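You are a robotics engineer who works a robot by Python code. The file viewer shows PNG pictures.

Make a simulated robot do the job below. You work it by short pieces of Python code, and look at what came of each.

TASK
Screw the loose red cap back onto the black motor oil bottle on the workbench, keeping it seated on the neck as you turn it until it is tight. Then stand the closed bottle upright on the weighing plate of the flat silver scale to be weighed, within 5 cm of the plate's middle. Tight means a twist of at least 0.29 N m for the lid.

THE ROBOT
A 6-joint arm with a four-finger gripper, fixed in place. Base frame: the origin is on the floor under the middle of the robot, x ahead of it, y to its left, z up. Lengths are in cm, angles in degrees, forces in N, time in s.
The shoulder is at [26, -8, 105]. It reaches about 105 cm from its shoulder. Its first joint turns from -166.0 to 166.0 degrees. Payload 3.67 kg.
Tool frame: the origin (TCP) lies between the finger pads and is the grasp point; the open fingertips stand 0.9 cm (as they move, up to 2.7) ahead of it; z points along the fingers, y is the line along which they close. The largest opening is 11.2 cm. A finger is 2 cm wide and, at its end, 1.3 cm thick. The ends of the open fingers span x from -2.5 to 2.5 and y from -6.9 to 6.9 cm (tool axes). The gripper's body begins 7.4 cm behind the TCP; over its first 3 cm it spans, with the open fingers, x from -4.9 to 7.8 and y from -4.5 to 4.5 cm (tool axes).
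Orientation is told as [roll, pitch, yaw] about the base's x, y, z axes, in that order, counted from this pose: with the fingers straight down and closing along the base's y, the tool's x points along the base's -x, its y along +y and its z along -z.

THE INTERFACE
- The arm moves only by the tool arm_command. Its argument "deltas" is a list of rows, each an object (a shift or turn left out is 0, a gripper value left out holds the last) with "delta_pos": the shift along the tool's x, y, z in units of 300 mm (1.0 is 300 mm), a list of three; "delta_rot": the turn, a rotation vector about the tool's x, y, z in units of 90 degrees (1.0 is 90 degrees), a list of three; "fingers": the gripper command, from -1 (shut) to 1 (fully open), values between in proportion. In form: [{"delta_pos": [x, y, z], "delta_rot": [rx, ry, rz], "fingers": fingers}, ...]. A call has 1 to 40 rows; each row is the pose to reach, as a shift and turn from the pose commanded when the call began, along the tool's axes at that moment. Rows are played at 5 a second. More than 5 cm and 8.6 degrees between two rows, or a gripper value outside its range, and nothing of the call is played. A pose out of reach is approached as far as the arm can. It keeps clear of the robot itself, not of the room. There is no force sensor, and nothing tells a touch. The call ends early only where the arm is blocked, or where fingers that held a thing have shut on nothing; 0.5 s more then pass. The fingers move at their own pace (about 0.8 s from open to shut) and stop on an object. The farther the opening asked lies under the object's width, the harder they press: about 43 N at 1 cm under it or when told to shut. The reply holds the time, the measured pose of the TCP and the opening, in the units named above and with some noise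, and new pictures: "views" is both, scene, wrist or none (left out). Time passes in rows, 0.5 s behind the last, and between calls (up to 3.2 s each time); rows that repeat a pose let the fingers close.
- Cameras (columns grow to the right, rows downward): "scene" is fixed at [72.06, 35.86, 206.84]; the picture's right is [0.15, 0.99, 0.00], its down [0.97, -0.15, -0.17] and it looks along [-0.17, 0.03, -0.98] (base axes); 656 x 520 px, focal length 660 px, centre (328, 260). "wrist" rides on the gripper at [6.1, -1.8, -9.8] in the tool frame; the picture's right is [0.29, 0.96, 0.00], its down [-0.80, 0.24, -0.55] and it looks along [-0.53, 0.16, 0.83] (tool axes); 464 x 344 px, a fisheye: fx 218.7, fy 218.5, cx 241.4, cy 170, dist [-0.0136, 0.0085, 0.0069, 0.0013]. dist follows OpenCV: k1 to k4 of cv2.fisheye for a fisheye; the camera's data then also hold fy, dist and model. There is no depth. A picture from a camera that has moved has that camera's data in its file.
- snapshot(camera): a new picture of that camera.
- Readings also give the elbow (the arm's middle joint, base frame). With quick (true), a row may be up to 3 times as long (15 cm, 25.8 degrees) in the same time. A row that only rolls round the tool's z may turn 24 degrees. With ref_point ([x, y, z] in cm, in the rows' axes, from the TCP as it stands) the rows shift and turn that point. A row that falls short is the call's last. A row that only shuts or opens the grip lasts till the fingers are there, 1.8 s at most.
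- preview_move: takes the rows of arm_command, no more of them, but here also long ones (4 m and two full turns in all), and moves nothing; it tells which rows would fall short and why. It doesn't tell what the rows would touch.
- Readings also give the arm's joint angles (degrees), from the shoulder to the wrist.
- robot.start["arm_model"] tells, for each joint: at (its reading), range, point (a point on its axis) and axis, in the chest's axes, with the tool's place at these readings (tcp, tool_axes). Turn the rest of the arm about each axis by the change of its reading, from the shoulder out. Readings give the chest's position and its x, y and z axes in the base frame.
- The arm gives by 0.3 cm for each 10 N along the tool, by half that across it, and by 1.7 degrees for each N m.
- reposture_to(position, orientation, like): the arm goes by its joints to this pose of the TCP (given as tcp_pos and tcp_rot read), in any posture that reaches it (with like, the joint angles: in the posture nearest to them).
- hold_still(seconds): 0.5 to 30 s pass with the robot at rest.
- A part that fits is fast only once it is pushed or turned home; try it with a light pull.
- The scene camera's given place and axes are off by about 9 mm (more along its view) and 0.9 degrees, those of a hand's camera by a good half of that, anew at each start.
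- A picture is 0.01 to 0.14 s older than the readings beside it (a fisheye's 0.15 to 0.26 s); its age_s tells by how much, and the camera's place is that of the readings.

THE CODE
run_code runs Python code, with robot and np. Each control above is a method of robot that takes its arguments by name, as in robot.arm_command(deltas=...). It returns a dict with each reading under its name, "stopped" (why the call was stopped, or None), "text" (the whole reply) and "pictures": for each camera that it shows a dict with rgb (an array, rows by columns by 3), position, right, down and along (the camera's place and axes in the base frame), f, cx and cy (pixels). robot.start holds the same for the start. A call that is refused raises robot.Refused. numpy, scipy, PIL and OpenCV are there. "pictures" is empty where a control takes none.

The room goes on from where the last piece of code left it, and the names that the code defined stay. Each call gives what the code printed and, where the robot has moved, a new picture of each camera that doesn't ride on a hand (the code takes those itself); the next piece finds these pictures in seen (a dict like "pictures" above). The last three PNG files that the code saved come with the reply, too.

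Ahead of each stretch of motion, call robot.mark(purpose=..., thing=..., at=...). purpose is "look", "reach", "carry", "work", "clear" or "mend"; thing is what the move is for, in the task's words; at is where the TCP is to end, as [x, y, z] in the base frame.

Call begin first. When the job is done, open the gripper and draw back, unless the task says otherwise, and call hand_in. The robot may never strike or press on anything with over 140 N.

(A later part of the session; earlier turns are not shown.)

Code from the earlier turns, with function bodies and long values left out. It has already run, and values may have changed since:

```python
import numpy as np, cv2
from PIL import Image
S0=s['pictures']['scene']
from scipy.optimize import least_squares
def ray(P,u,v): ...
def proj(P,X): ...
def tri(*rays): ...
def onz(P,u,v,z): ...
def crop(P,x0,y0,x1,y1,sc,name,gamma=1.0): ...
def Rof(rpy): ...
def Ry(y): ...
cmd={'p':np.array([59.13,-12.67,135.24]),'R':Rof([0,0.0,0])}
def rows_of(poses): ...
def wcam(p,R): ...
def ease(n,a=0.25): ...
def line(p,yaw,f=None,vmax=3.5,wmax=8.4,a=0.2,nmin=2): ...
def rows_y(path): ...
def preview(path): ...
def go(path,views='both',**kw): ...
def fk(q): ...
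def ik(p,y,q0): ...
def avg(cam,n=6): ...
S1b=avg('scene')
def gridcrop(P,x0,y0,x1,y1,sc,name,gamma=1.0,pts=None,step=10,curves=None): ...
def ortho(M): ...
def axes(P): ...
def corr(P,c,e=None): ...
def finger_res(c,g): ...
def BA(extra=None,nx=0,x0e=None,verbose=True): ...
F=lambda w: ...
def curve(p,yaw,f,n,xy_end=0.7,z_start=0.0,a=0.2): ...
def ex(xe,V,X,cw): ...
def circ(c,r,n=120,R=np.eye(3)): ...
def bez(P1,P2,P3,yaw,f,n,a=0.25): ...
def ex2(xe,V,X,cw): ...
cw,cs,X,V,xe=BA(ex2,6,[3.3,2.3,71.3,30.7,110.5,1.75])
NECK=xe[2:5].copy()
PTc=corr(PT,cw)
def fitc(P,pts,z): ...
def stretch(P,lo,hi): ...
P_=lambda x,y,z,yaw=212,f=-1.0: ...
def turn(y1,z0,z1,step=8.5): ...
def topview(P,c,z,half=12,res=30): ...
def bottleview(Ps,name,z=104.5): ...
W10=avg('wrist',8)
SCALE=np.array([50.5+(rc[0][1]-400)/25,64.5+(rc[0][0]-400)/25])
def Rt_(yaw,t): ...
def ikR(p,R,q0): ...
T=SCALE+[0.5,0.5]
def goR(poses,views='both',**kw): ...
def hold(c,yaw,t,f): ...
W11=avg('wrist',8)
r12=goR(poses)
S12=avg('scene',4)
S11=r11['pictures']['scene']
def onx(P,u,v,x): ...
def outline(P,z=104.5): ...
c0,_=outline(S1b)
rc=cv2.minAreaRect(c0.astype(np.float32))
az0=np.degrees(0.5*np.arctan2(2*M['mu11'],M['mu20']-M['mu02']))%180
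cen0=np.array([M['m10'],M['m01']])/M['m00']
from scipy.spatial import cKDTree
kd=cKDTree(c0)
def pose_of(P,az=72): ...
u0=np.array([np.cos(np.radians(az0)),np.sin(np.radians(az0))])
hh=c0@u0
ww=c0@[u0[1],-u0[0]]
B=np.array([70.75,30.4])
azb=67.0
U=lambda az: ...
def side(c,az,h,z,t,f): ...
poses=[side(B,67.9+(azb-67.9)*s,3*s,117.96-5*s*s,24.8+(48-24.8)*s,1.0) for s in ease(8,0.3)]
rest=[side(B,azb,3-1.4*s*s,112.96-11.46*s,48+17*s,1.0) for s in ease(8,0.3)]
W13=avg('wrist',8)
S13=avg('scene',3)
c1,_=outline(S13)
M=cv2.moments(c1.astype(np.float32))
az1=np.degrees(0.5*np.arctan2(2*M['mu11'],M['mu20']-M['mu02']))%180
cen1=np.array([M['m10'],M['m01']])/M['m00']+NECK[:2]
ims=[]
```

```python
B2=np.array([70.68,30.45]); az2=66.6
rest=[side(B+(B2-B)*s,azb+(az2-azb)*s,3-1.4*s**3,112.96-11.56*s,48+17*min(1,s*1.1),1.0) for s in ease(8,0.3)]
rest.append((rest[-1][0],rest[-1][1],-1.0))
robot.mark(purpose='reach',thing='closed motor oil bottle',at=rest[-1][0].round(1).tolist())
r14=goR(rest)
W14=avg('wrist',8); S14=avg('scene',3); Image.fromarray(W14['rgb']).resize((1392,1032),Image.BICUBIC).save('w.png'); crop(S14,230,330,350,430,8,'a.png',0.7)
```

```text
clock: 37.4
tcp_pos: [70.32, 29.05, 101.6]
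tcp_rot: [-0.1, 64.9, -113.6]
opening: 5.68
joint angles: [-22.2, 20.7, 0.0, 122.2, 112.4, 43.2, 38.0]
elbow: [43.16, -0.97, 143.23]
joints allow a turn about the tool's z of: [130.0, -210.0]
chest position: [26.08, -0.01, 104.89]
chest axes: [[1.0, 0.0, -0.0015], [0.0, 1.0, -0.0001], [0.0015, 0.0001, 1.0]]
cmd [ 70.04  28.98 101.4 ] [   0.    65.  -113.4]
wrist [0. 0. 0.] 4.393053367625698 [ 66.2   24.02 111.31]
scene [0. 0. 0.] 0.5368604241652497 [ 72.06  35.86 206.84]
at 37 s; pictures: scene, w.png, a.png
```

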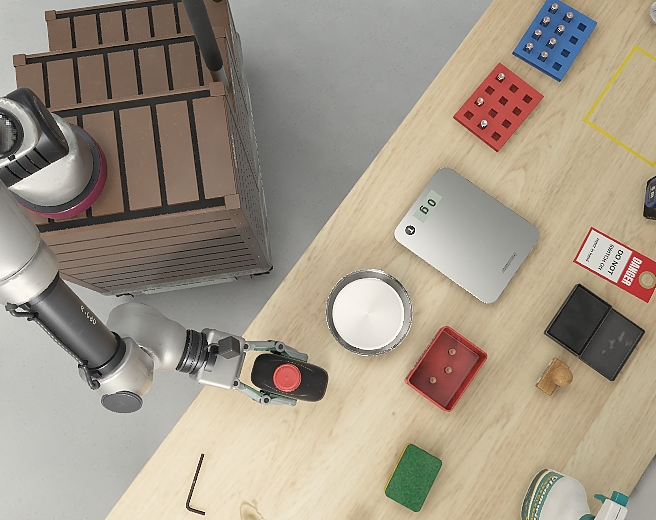

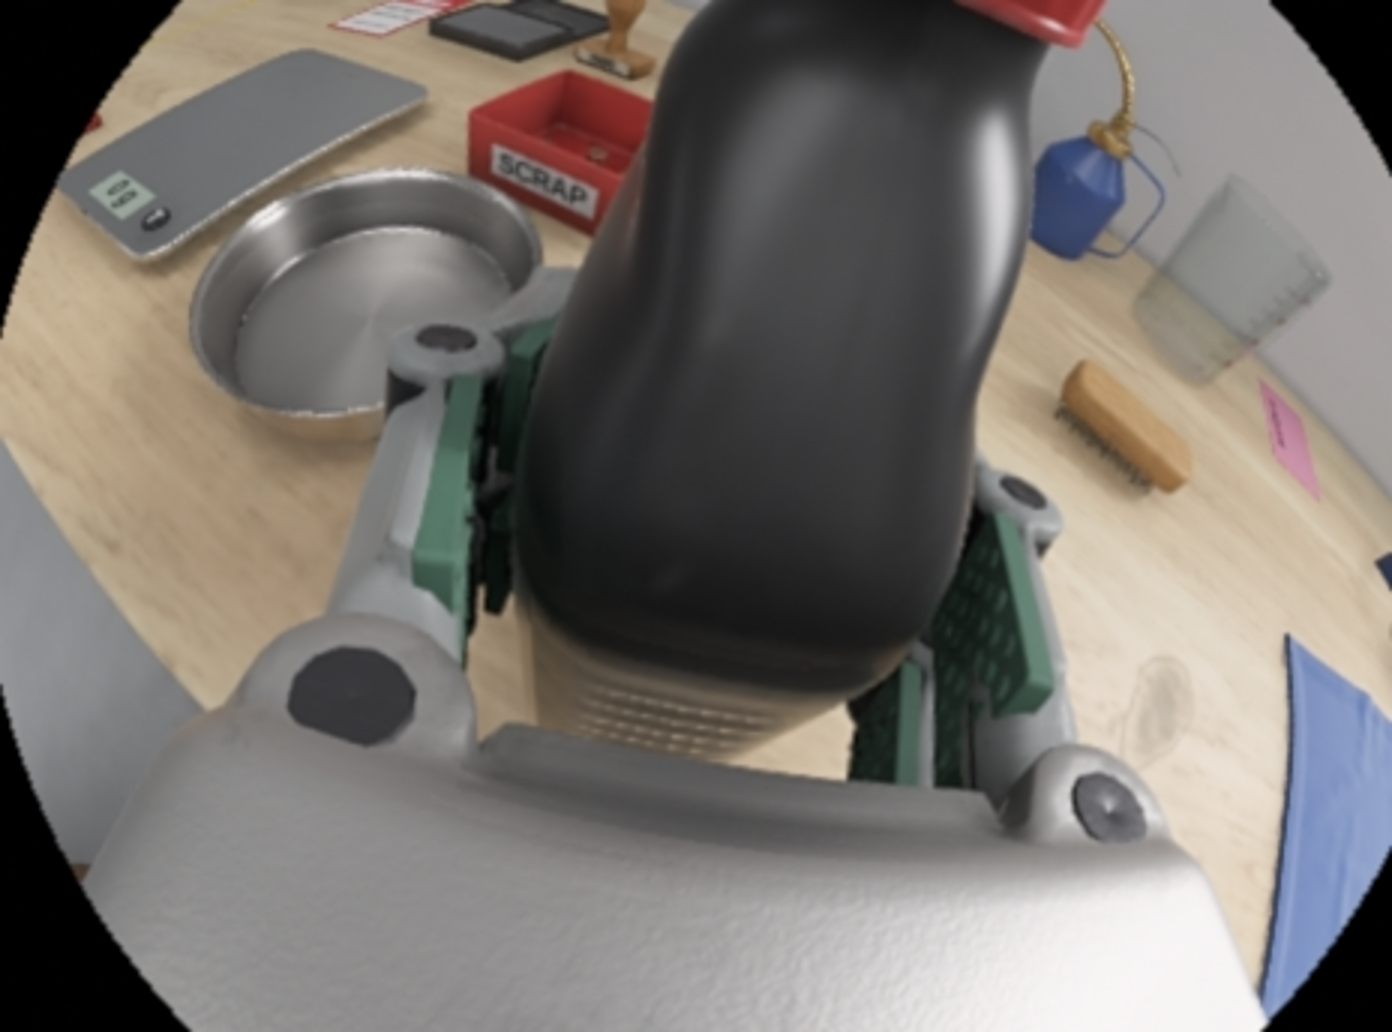

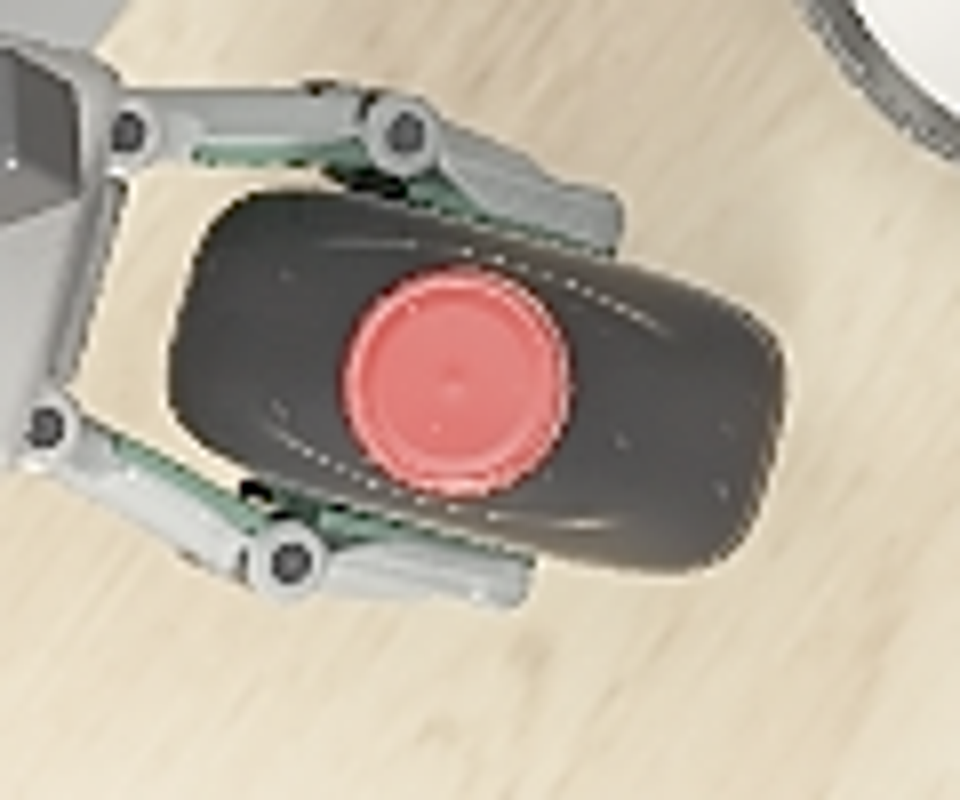

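```python
azE=98.0; TE=T+[-0.1,0]
robot.mark(purpose='carry',thing='closed motor oil bottle',at=side(TE,azE,1.6,103.3,65,-1)[0].round(1).tolist())
r15=goR([side(B2,az2,1.6,101.4+2.5*s,65,-1.0) for s in ease(4,0.4)])
W15=avg('wrist',6); Image.fromarray(np.hstack([W14['rgb'],W15['rgb']])).resize((1856,688),Image.BICUBIC).save('w.png')
```

```text
clock: 38.5
tcp_pos: [70.15, 29.04, 104.04]
tcp_rot: [-0.1, 64.6, -113.7]
opening: 5.68
joint angles: [-22.9, 17.2, 0.0, 121.3, 108.4, 41.0, 44.0]
elbow: [41.39, -1.48, 144.21]
joints allow a turn about the tool's z of: [130.0, -210.0]
chest position: [26.1, 0.02, 104.88]
chest axes: [[1.0, 0.0, -0.0017], [0.0, 1.0, -0.0003], [0.0017, 0.0003, 1.0]]
cmd [ 70.04  28.98 103.9 ] [   0.    65.  -113.4]
wrist [0. 0. 0.] 6.392175479256959 [ 65.94  23.92 113.93]
at 39 s; pictures: scene, w.png
```

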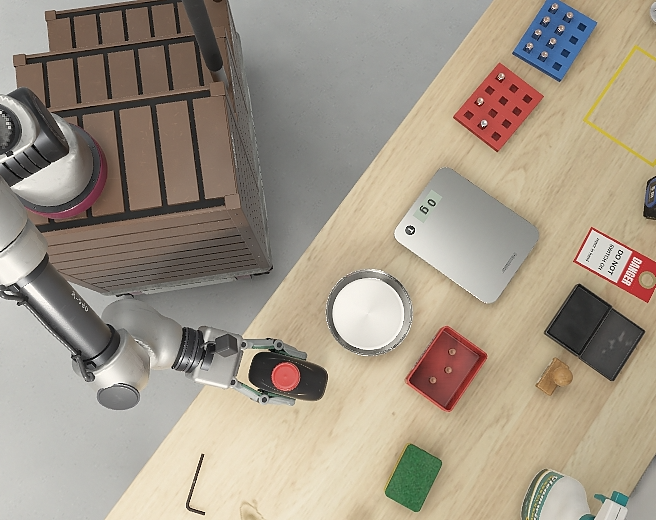

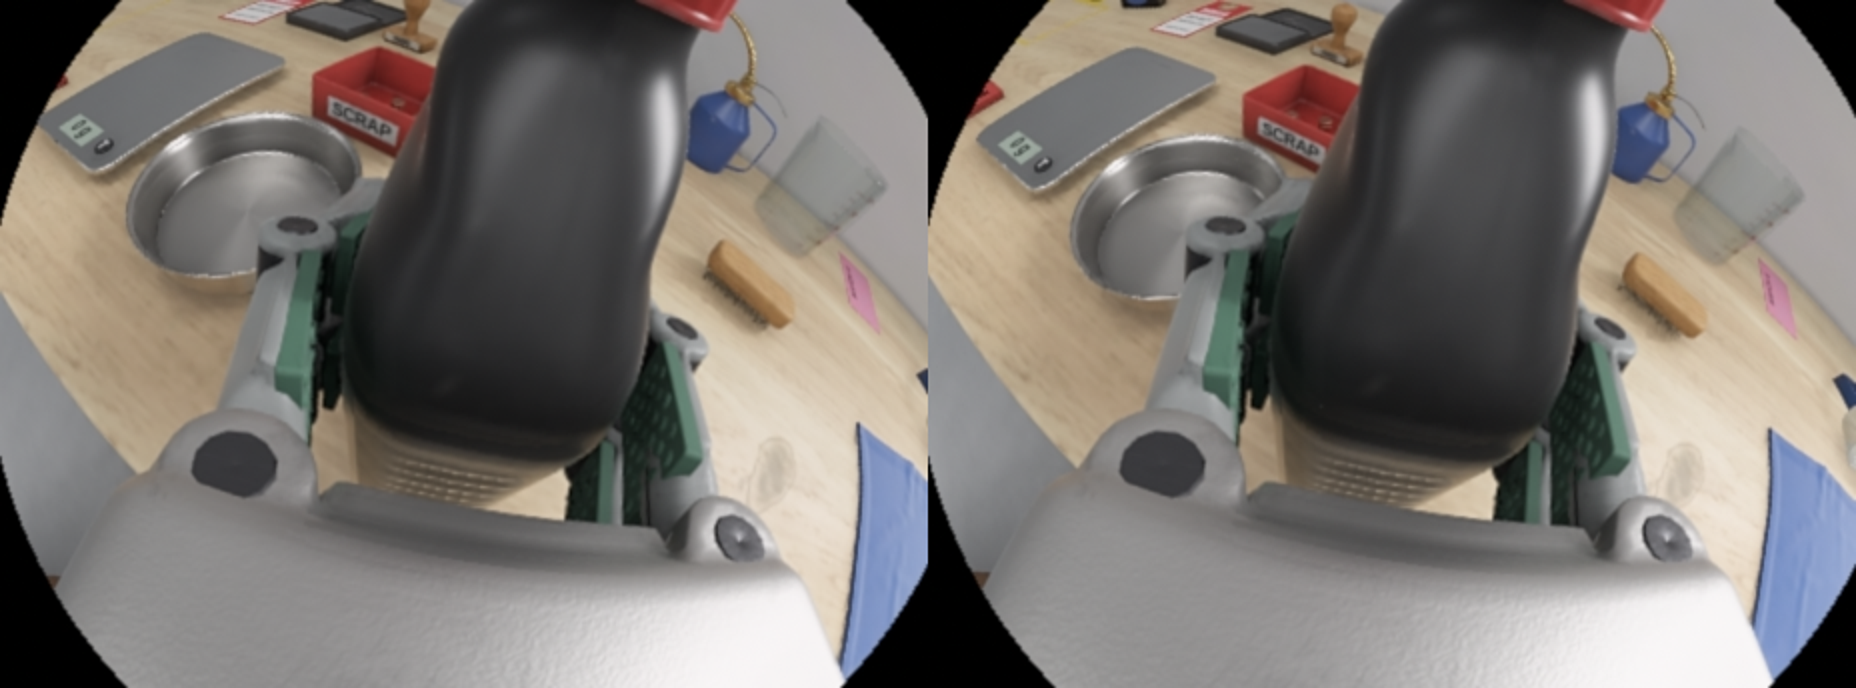

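```python
t_=np.linspace(0,1,400)[:,None]; P0,P1,P2,P3=np.r_[B2,103.9],np.r_[B2,112.5],np.r_[TE,112],np.r_[TE,103.9]
C=(1-t_)**3*P0+3*(1-t_)**2*t_*P1+3*(1-t_)*t_**2*P2+t_**3*P3; L=np.r_[0,np.cumsum(np.linalg.norm(np.diff(C,axis=0),axis=1))]; L/=L[-1]
poses=[]; q=np.array(r15['joint angles']); chk=[]
for s in ease(20,0.3):
    c=np.array([np.interp(s,L,C[:,k]) for k in range(3)]); k=np.linalg.norm(c[:2]-B2)/np.linalg.norm(TE-B2)
    poses.append(side(c[:2],az2+(azE-az2)*k,1.6,c[2],65+0.2*k,-1.0)); q,e=ikR(poses[-1][0],poses[-1][1],q)
    chk.append((np.linalg.norm(c[:2]-[61.8,45.04])-13.6,c[2]-11.7-93.56,q[5]))
chk=np.array(chk); print('least height over the pan',chk[chk[:,0]<1,1].min(),'least j6',chk[:,2].min())
poses+=[side(TE,azE,1.6,z,65.1,-1.0) for z in (103.55,103.2)]
assert chk[chk[:,0]<1,1].min()>1.5 and 'every row' in robot.preview_move(deltas=rows_of(poses))['text']
r16=goR(poses)
W16=avg('wrist',6); S16=avg('scene',3); Image.fromarray(W16['rgb']).resize((1392,1032),Image.BICUBIC).save('w.png'); crop(S16,370,150,560,320,5,'a.png')
```

```text
least height over the pan 2.8760923606551643 least j6 32.781949511534584
clock: 43.2
tcp_pos: [51.14, 63.82, 103.52]
tcp_rot: [0.5, 65.4, -81.6]
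opening: 5.68
joint angles: [-60.2, 35.8, 0.0, 88.4, 96.4, 33.9, 64.3]
elbow: [40.05, 16.23, 136.85]
joints allow a turn about the tool's z of: [100.0, -230.0]
chest position: [26.28, 0.1, 104.87]
chest axes: [[1.0, 0.0001, -0.0014], [-0.0001, 1.0, -0.0013], [0.0014, 0.0013, 1.0]]
cmd [ 51.1   63.66 103.2 ] [  0.   65.1 -82. ]
wrist [0. 0. 0.] 6.405257973320017 [ 49.97  57.03 113.  ]
scene [0. 0. 0.] 0.5375207387871463 [ 72.06  35.86 206.84]
at 43 s; pictures: scene, w.png, a.png
```

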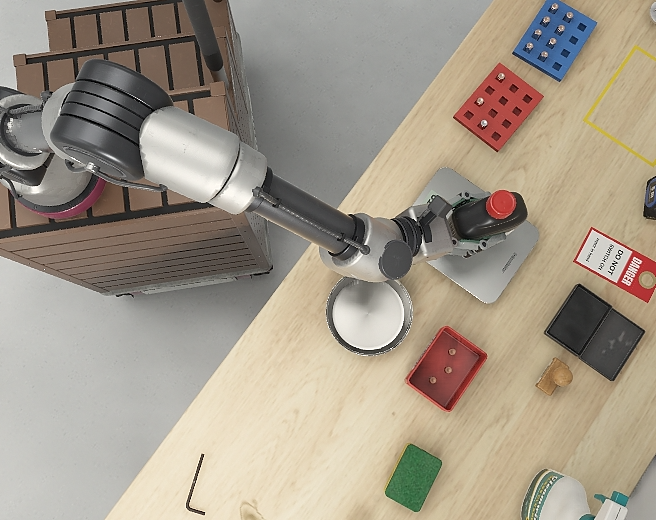

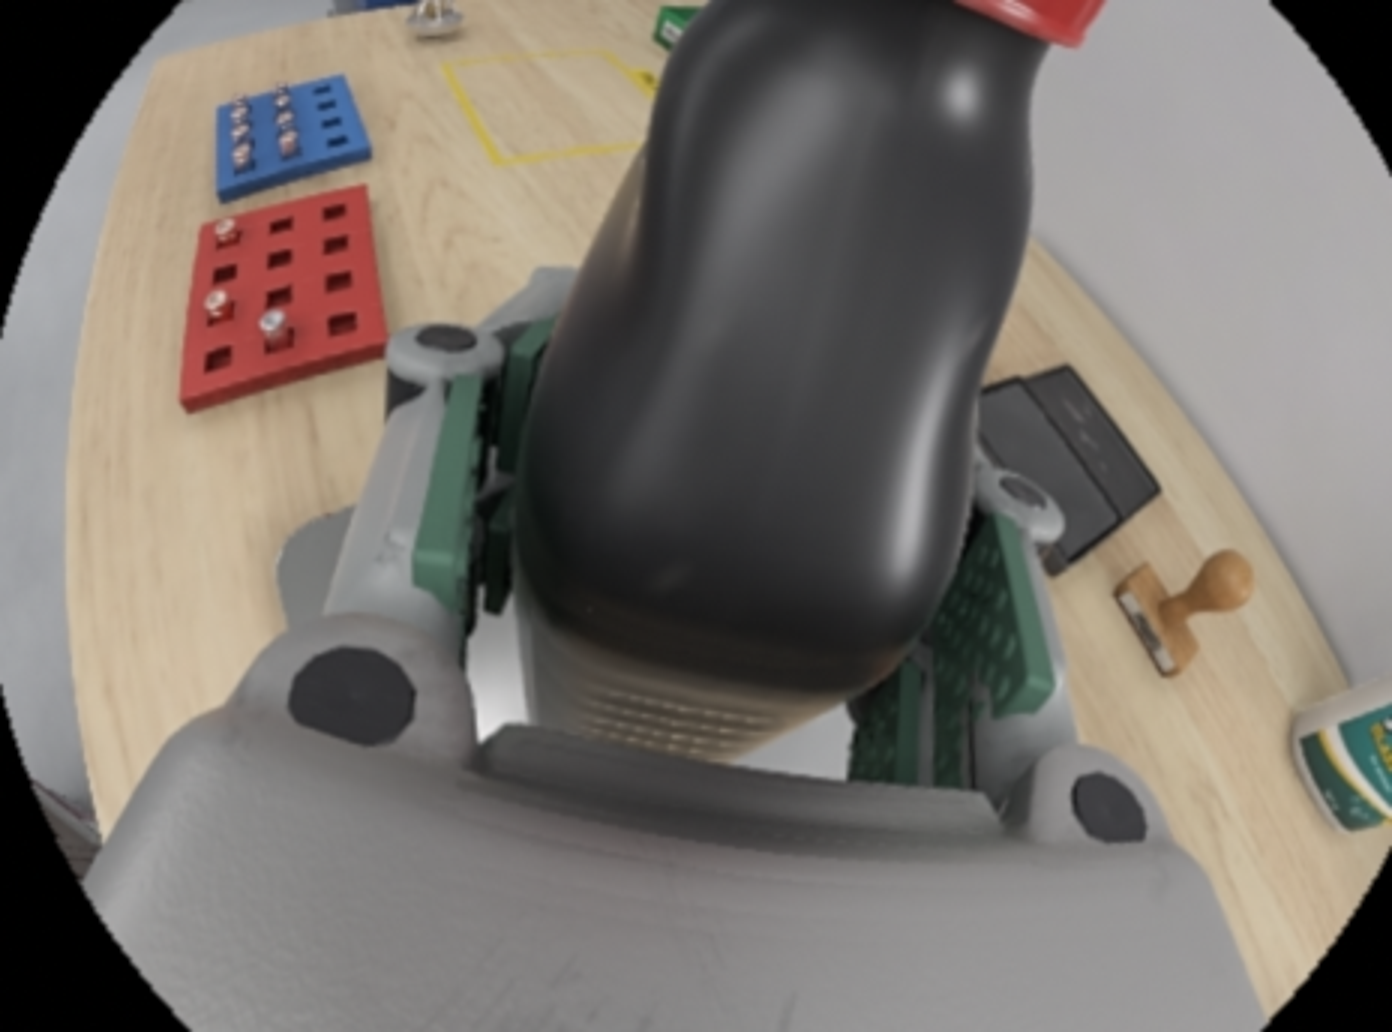

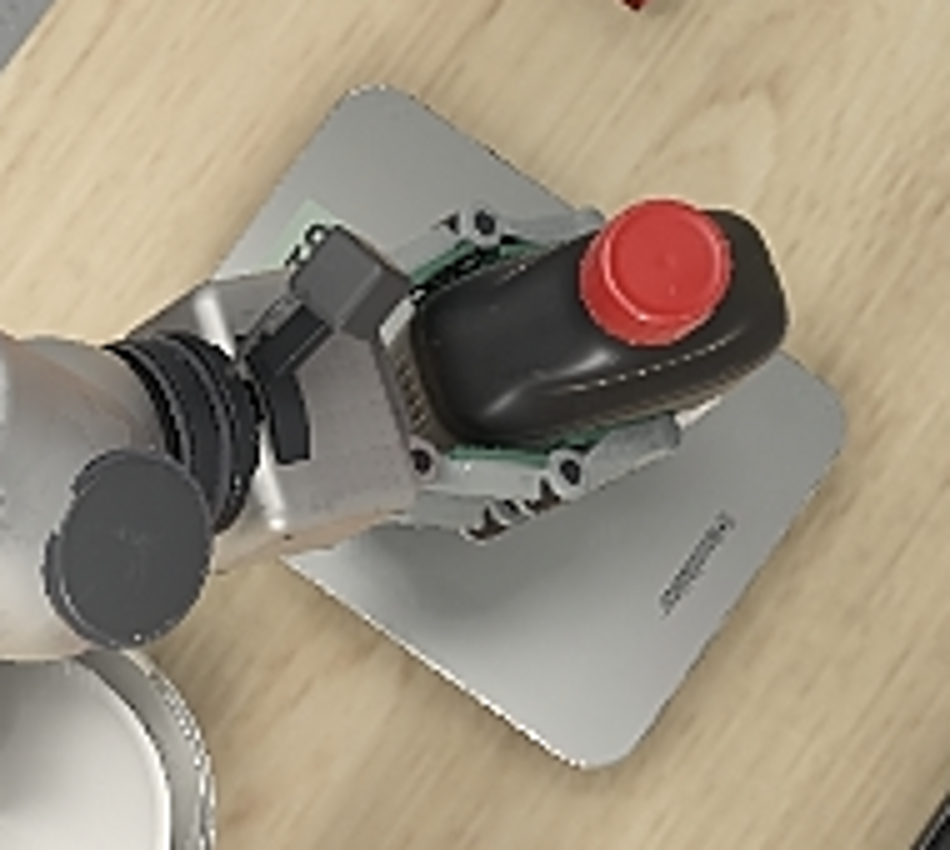

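```python
back=[side(TE,azE,1.6+14*s,103.3+9*s,65.1,1.0) for s in ease(8,0.35)]
poses=[(cmd['p'],cmd['R'],1.0)]+back
print(robot.preview_move(deltas=rows_of(poses))['text'])
robot.mark(purpose='clear',thing='closed motor oil bottle',at=back[-1][0].round(1).tolist())
r17=goR(poses)
W17=avg('wrist',6); S17=avg('scene',3); Image.fromarray(W17['rgb']).resize((1392,1032),Image.BICUBIC).save('w.png'); gridcrop(S17,370,150,560,320,5,'a.png',step=0)
d=np.abs(S17['rgb'].astype(int)-S0['rgb'].astype(int)).max(2); Image.fromarray(np.clip(d*3,0,255).astype(np.uint8)).save('b.png')
```

```text
every row is in reach
clock: 46.1
tcp_pos: [53.18, 49.73, 112.19]
tcp_rot: [0.2, 65.2, -81.8]
opening: 11.16
joint angles: [-51.0, 17.5, 0.0, 103.9, 87.1, 41.6, 69.7]
elbow: [36.46, 4.98, 144.33]
joints allow a turn about the tool's z of: [100.0, -240.0]
chest position: [26.13, 0.16, 104.93]
chest axes: [[1.0, 0.0001, -0.0013], [-0.0001, 1.0, -0.0006], [0.0013, 0.0006, 1.0]]
cmd [ 53.04  49.8  112.3 ] [  0.   65.1 -82. ]
wrist [0. 0. 0.] 7.115925301773353 [ 52.13  43.13 121.58]
scene [0. 0. 0.] 0.5364900196086377 [ 72.06  35.86 206.84]
at 46 s; pictures: scene, w.png, a.png, b.png
```

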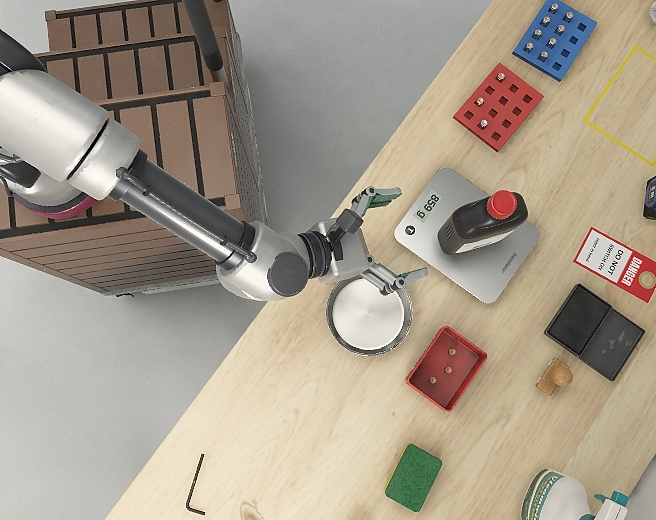

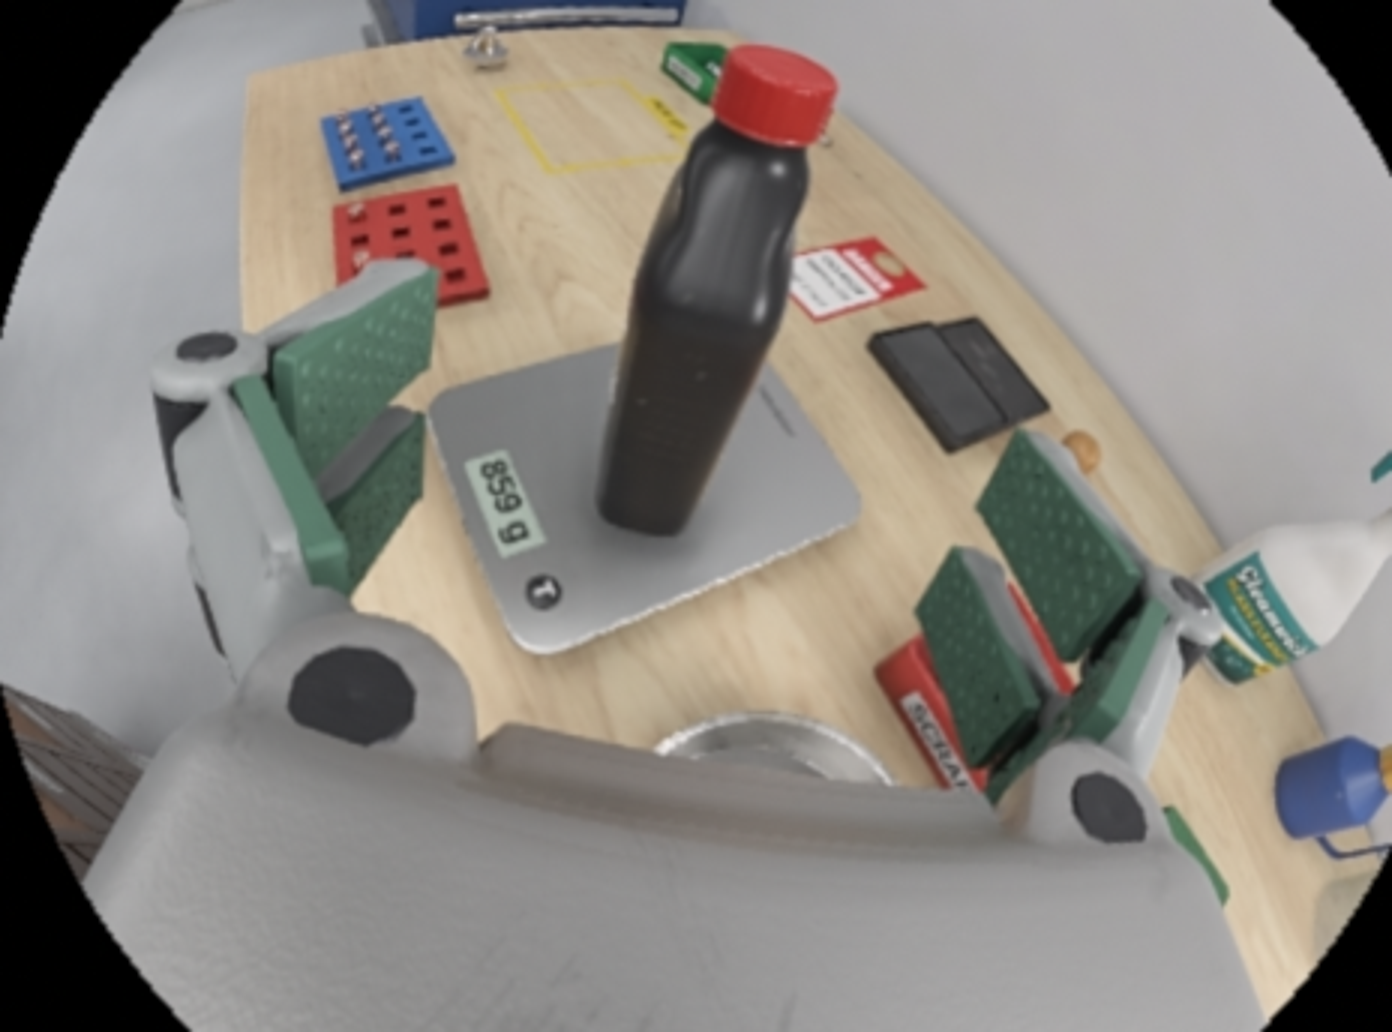

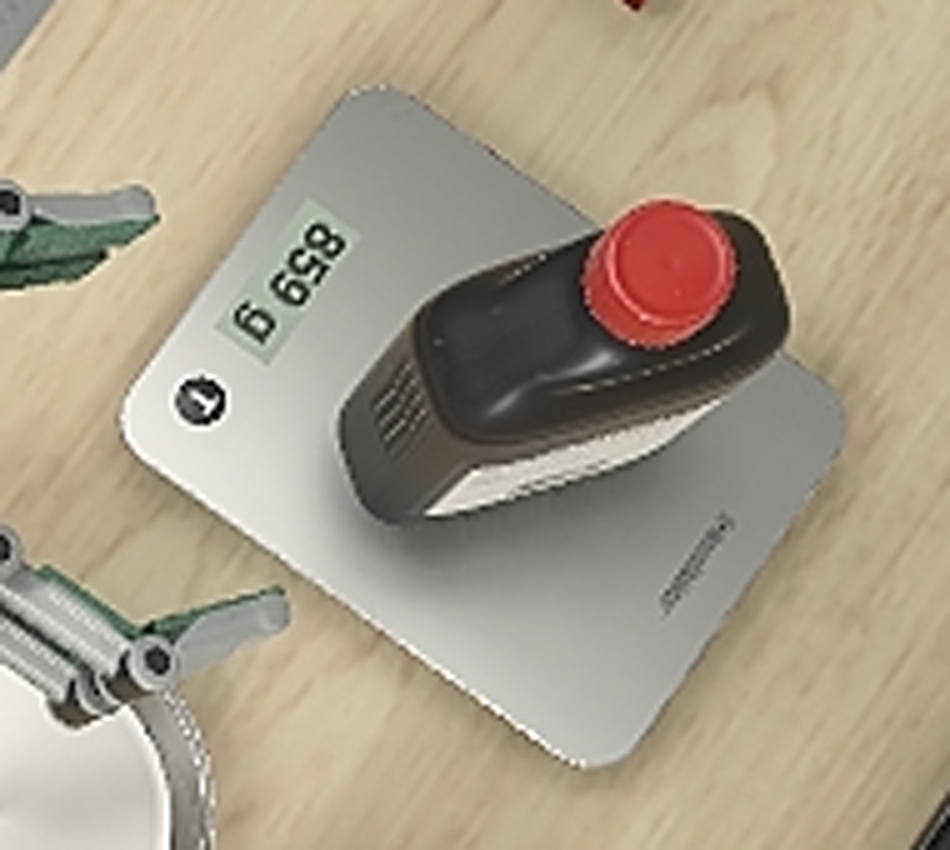

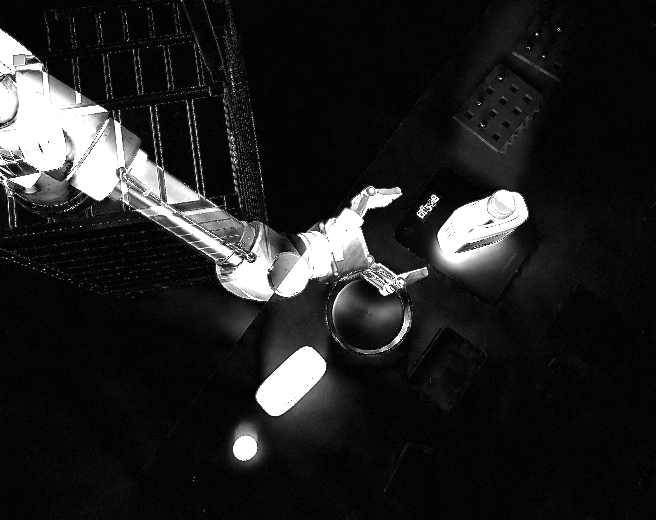

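```python
Xc,e=tri(ray(corr(S17,cs),503.5,201.8),ray(corr(W17,cw),260,24.5)); print(Xc,e,np.linalg.norm(Xc[:2]-SCALE))
```

```text
[ 50.69  65.51 113.65] [np.float64(0.06097577295608249), np.float64(0.06097577295609496)] 0.7959157948561868
at 46 s; pictures: none, as the robot has not moved
```

Request:
hand_in()

```text
Handed in.
```

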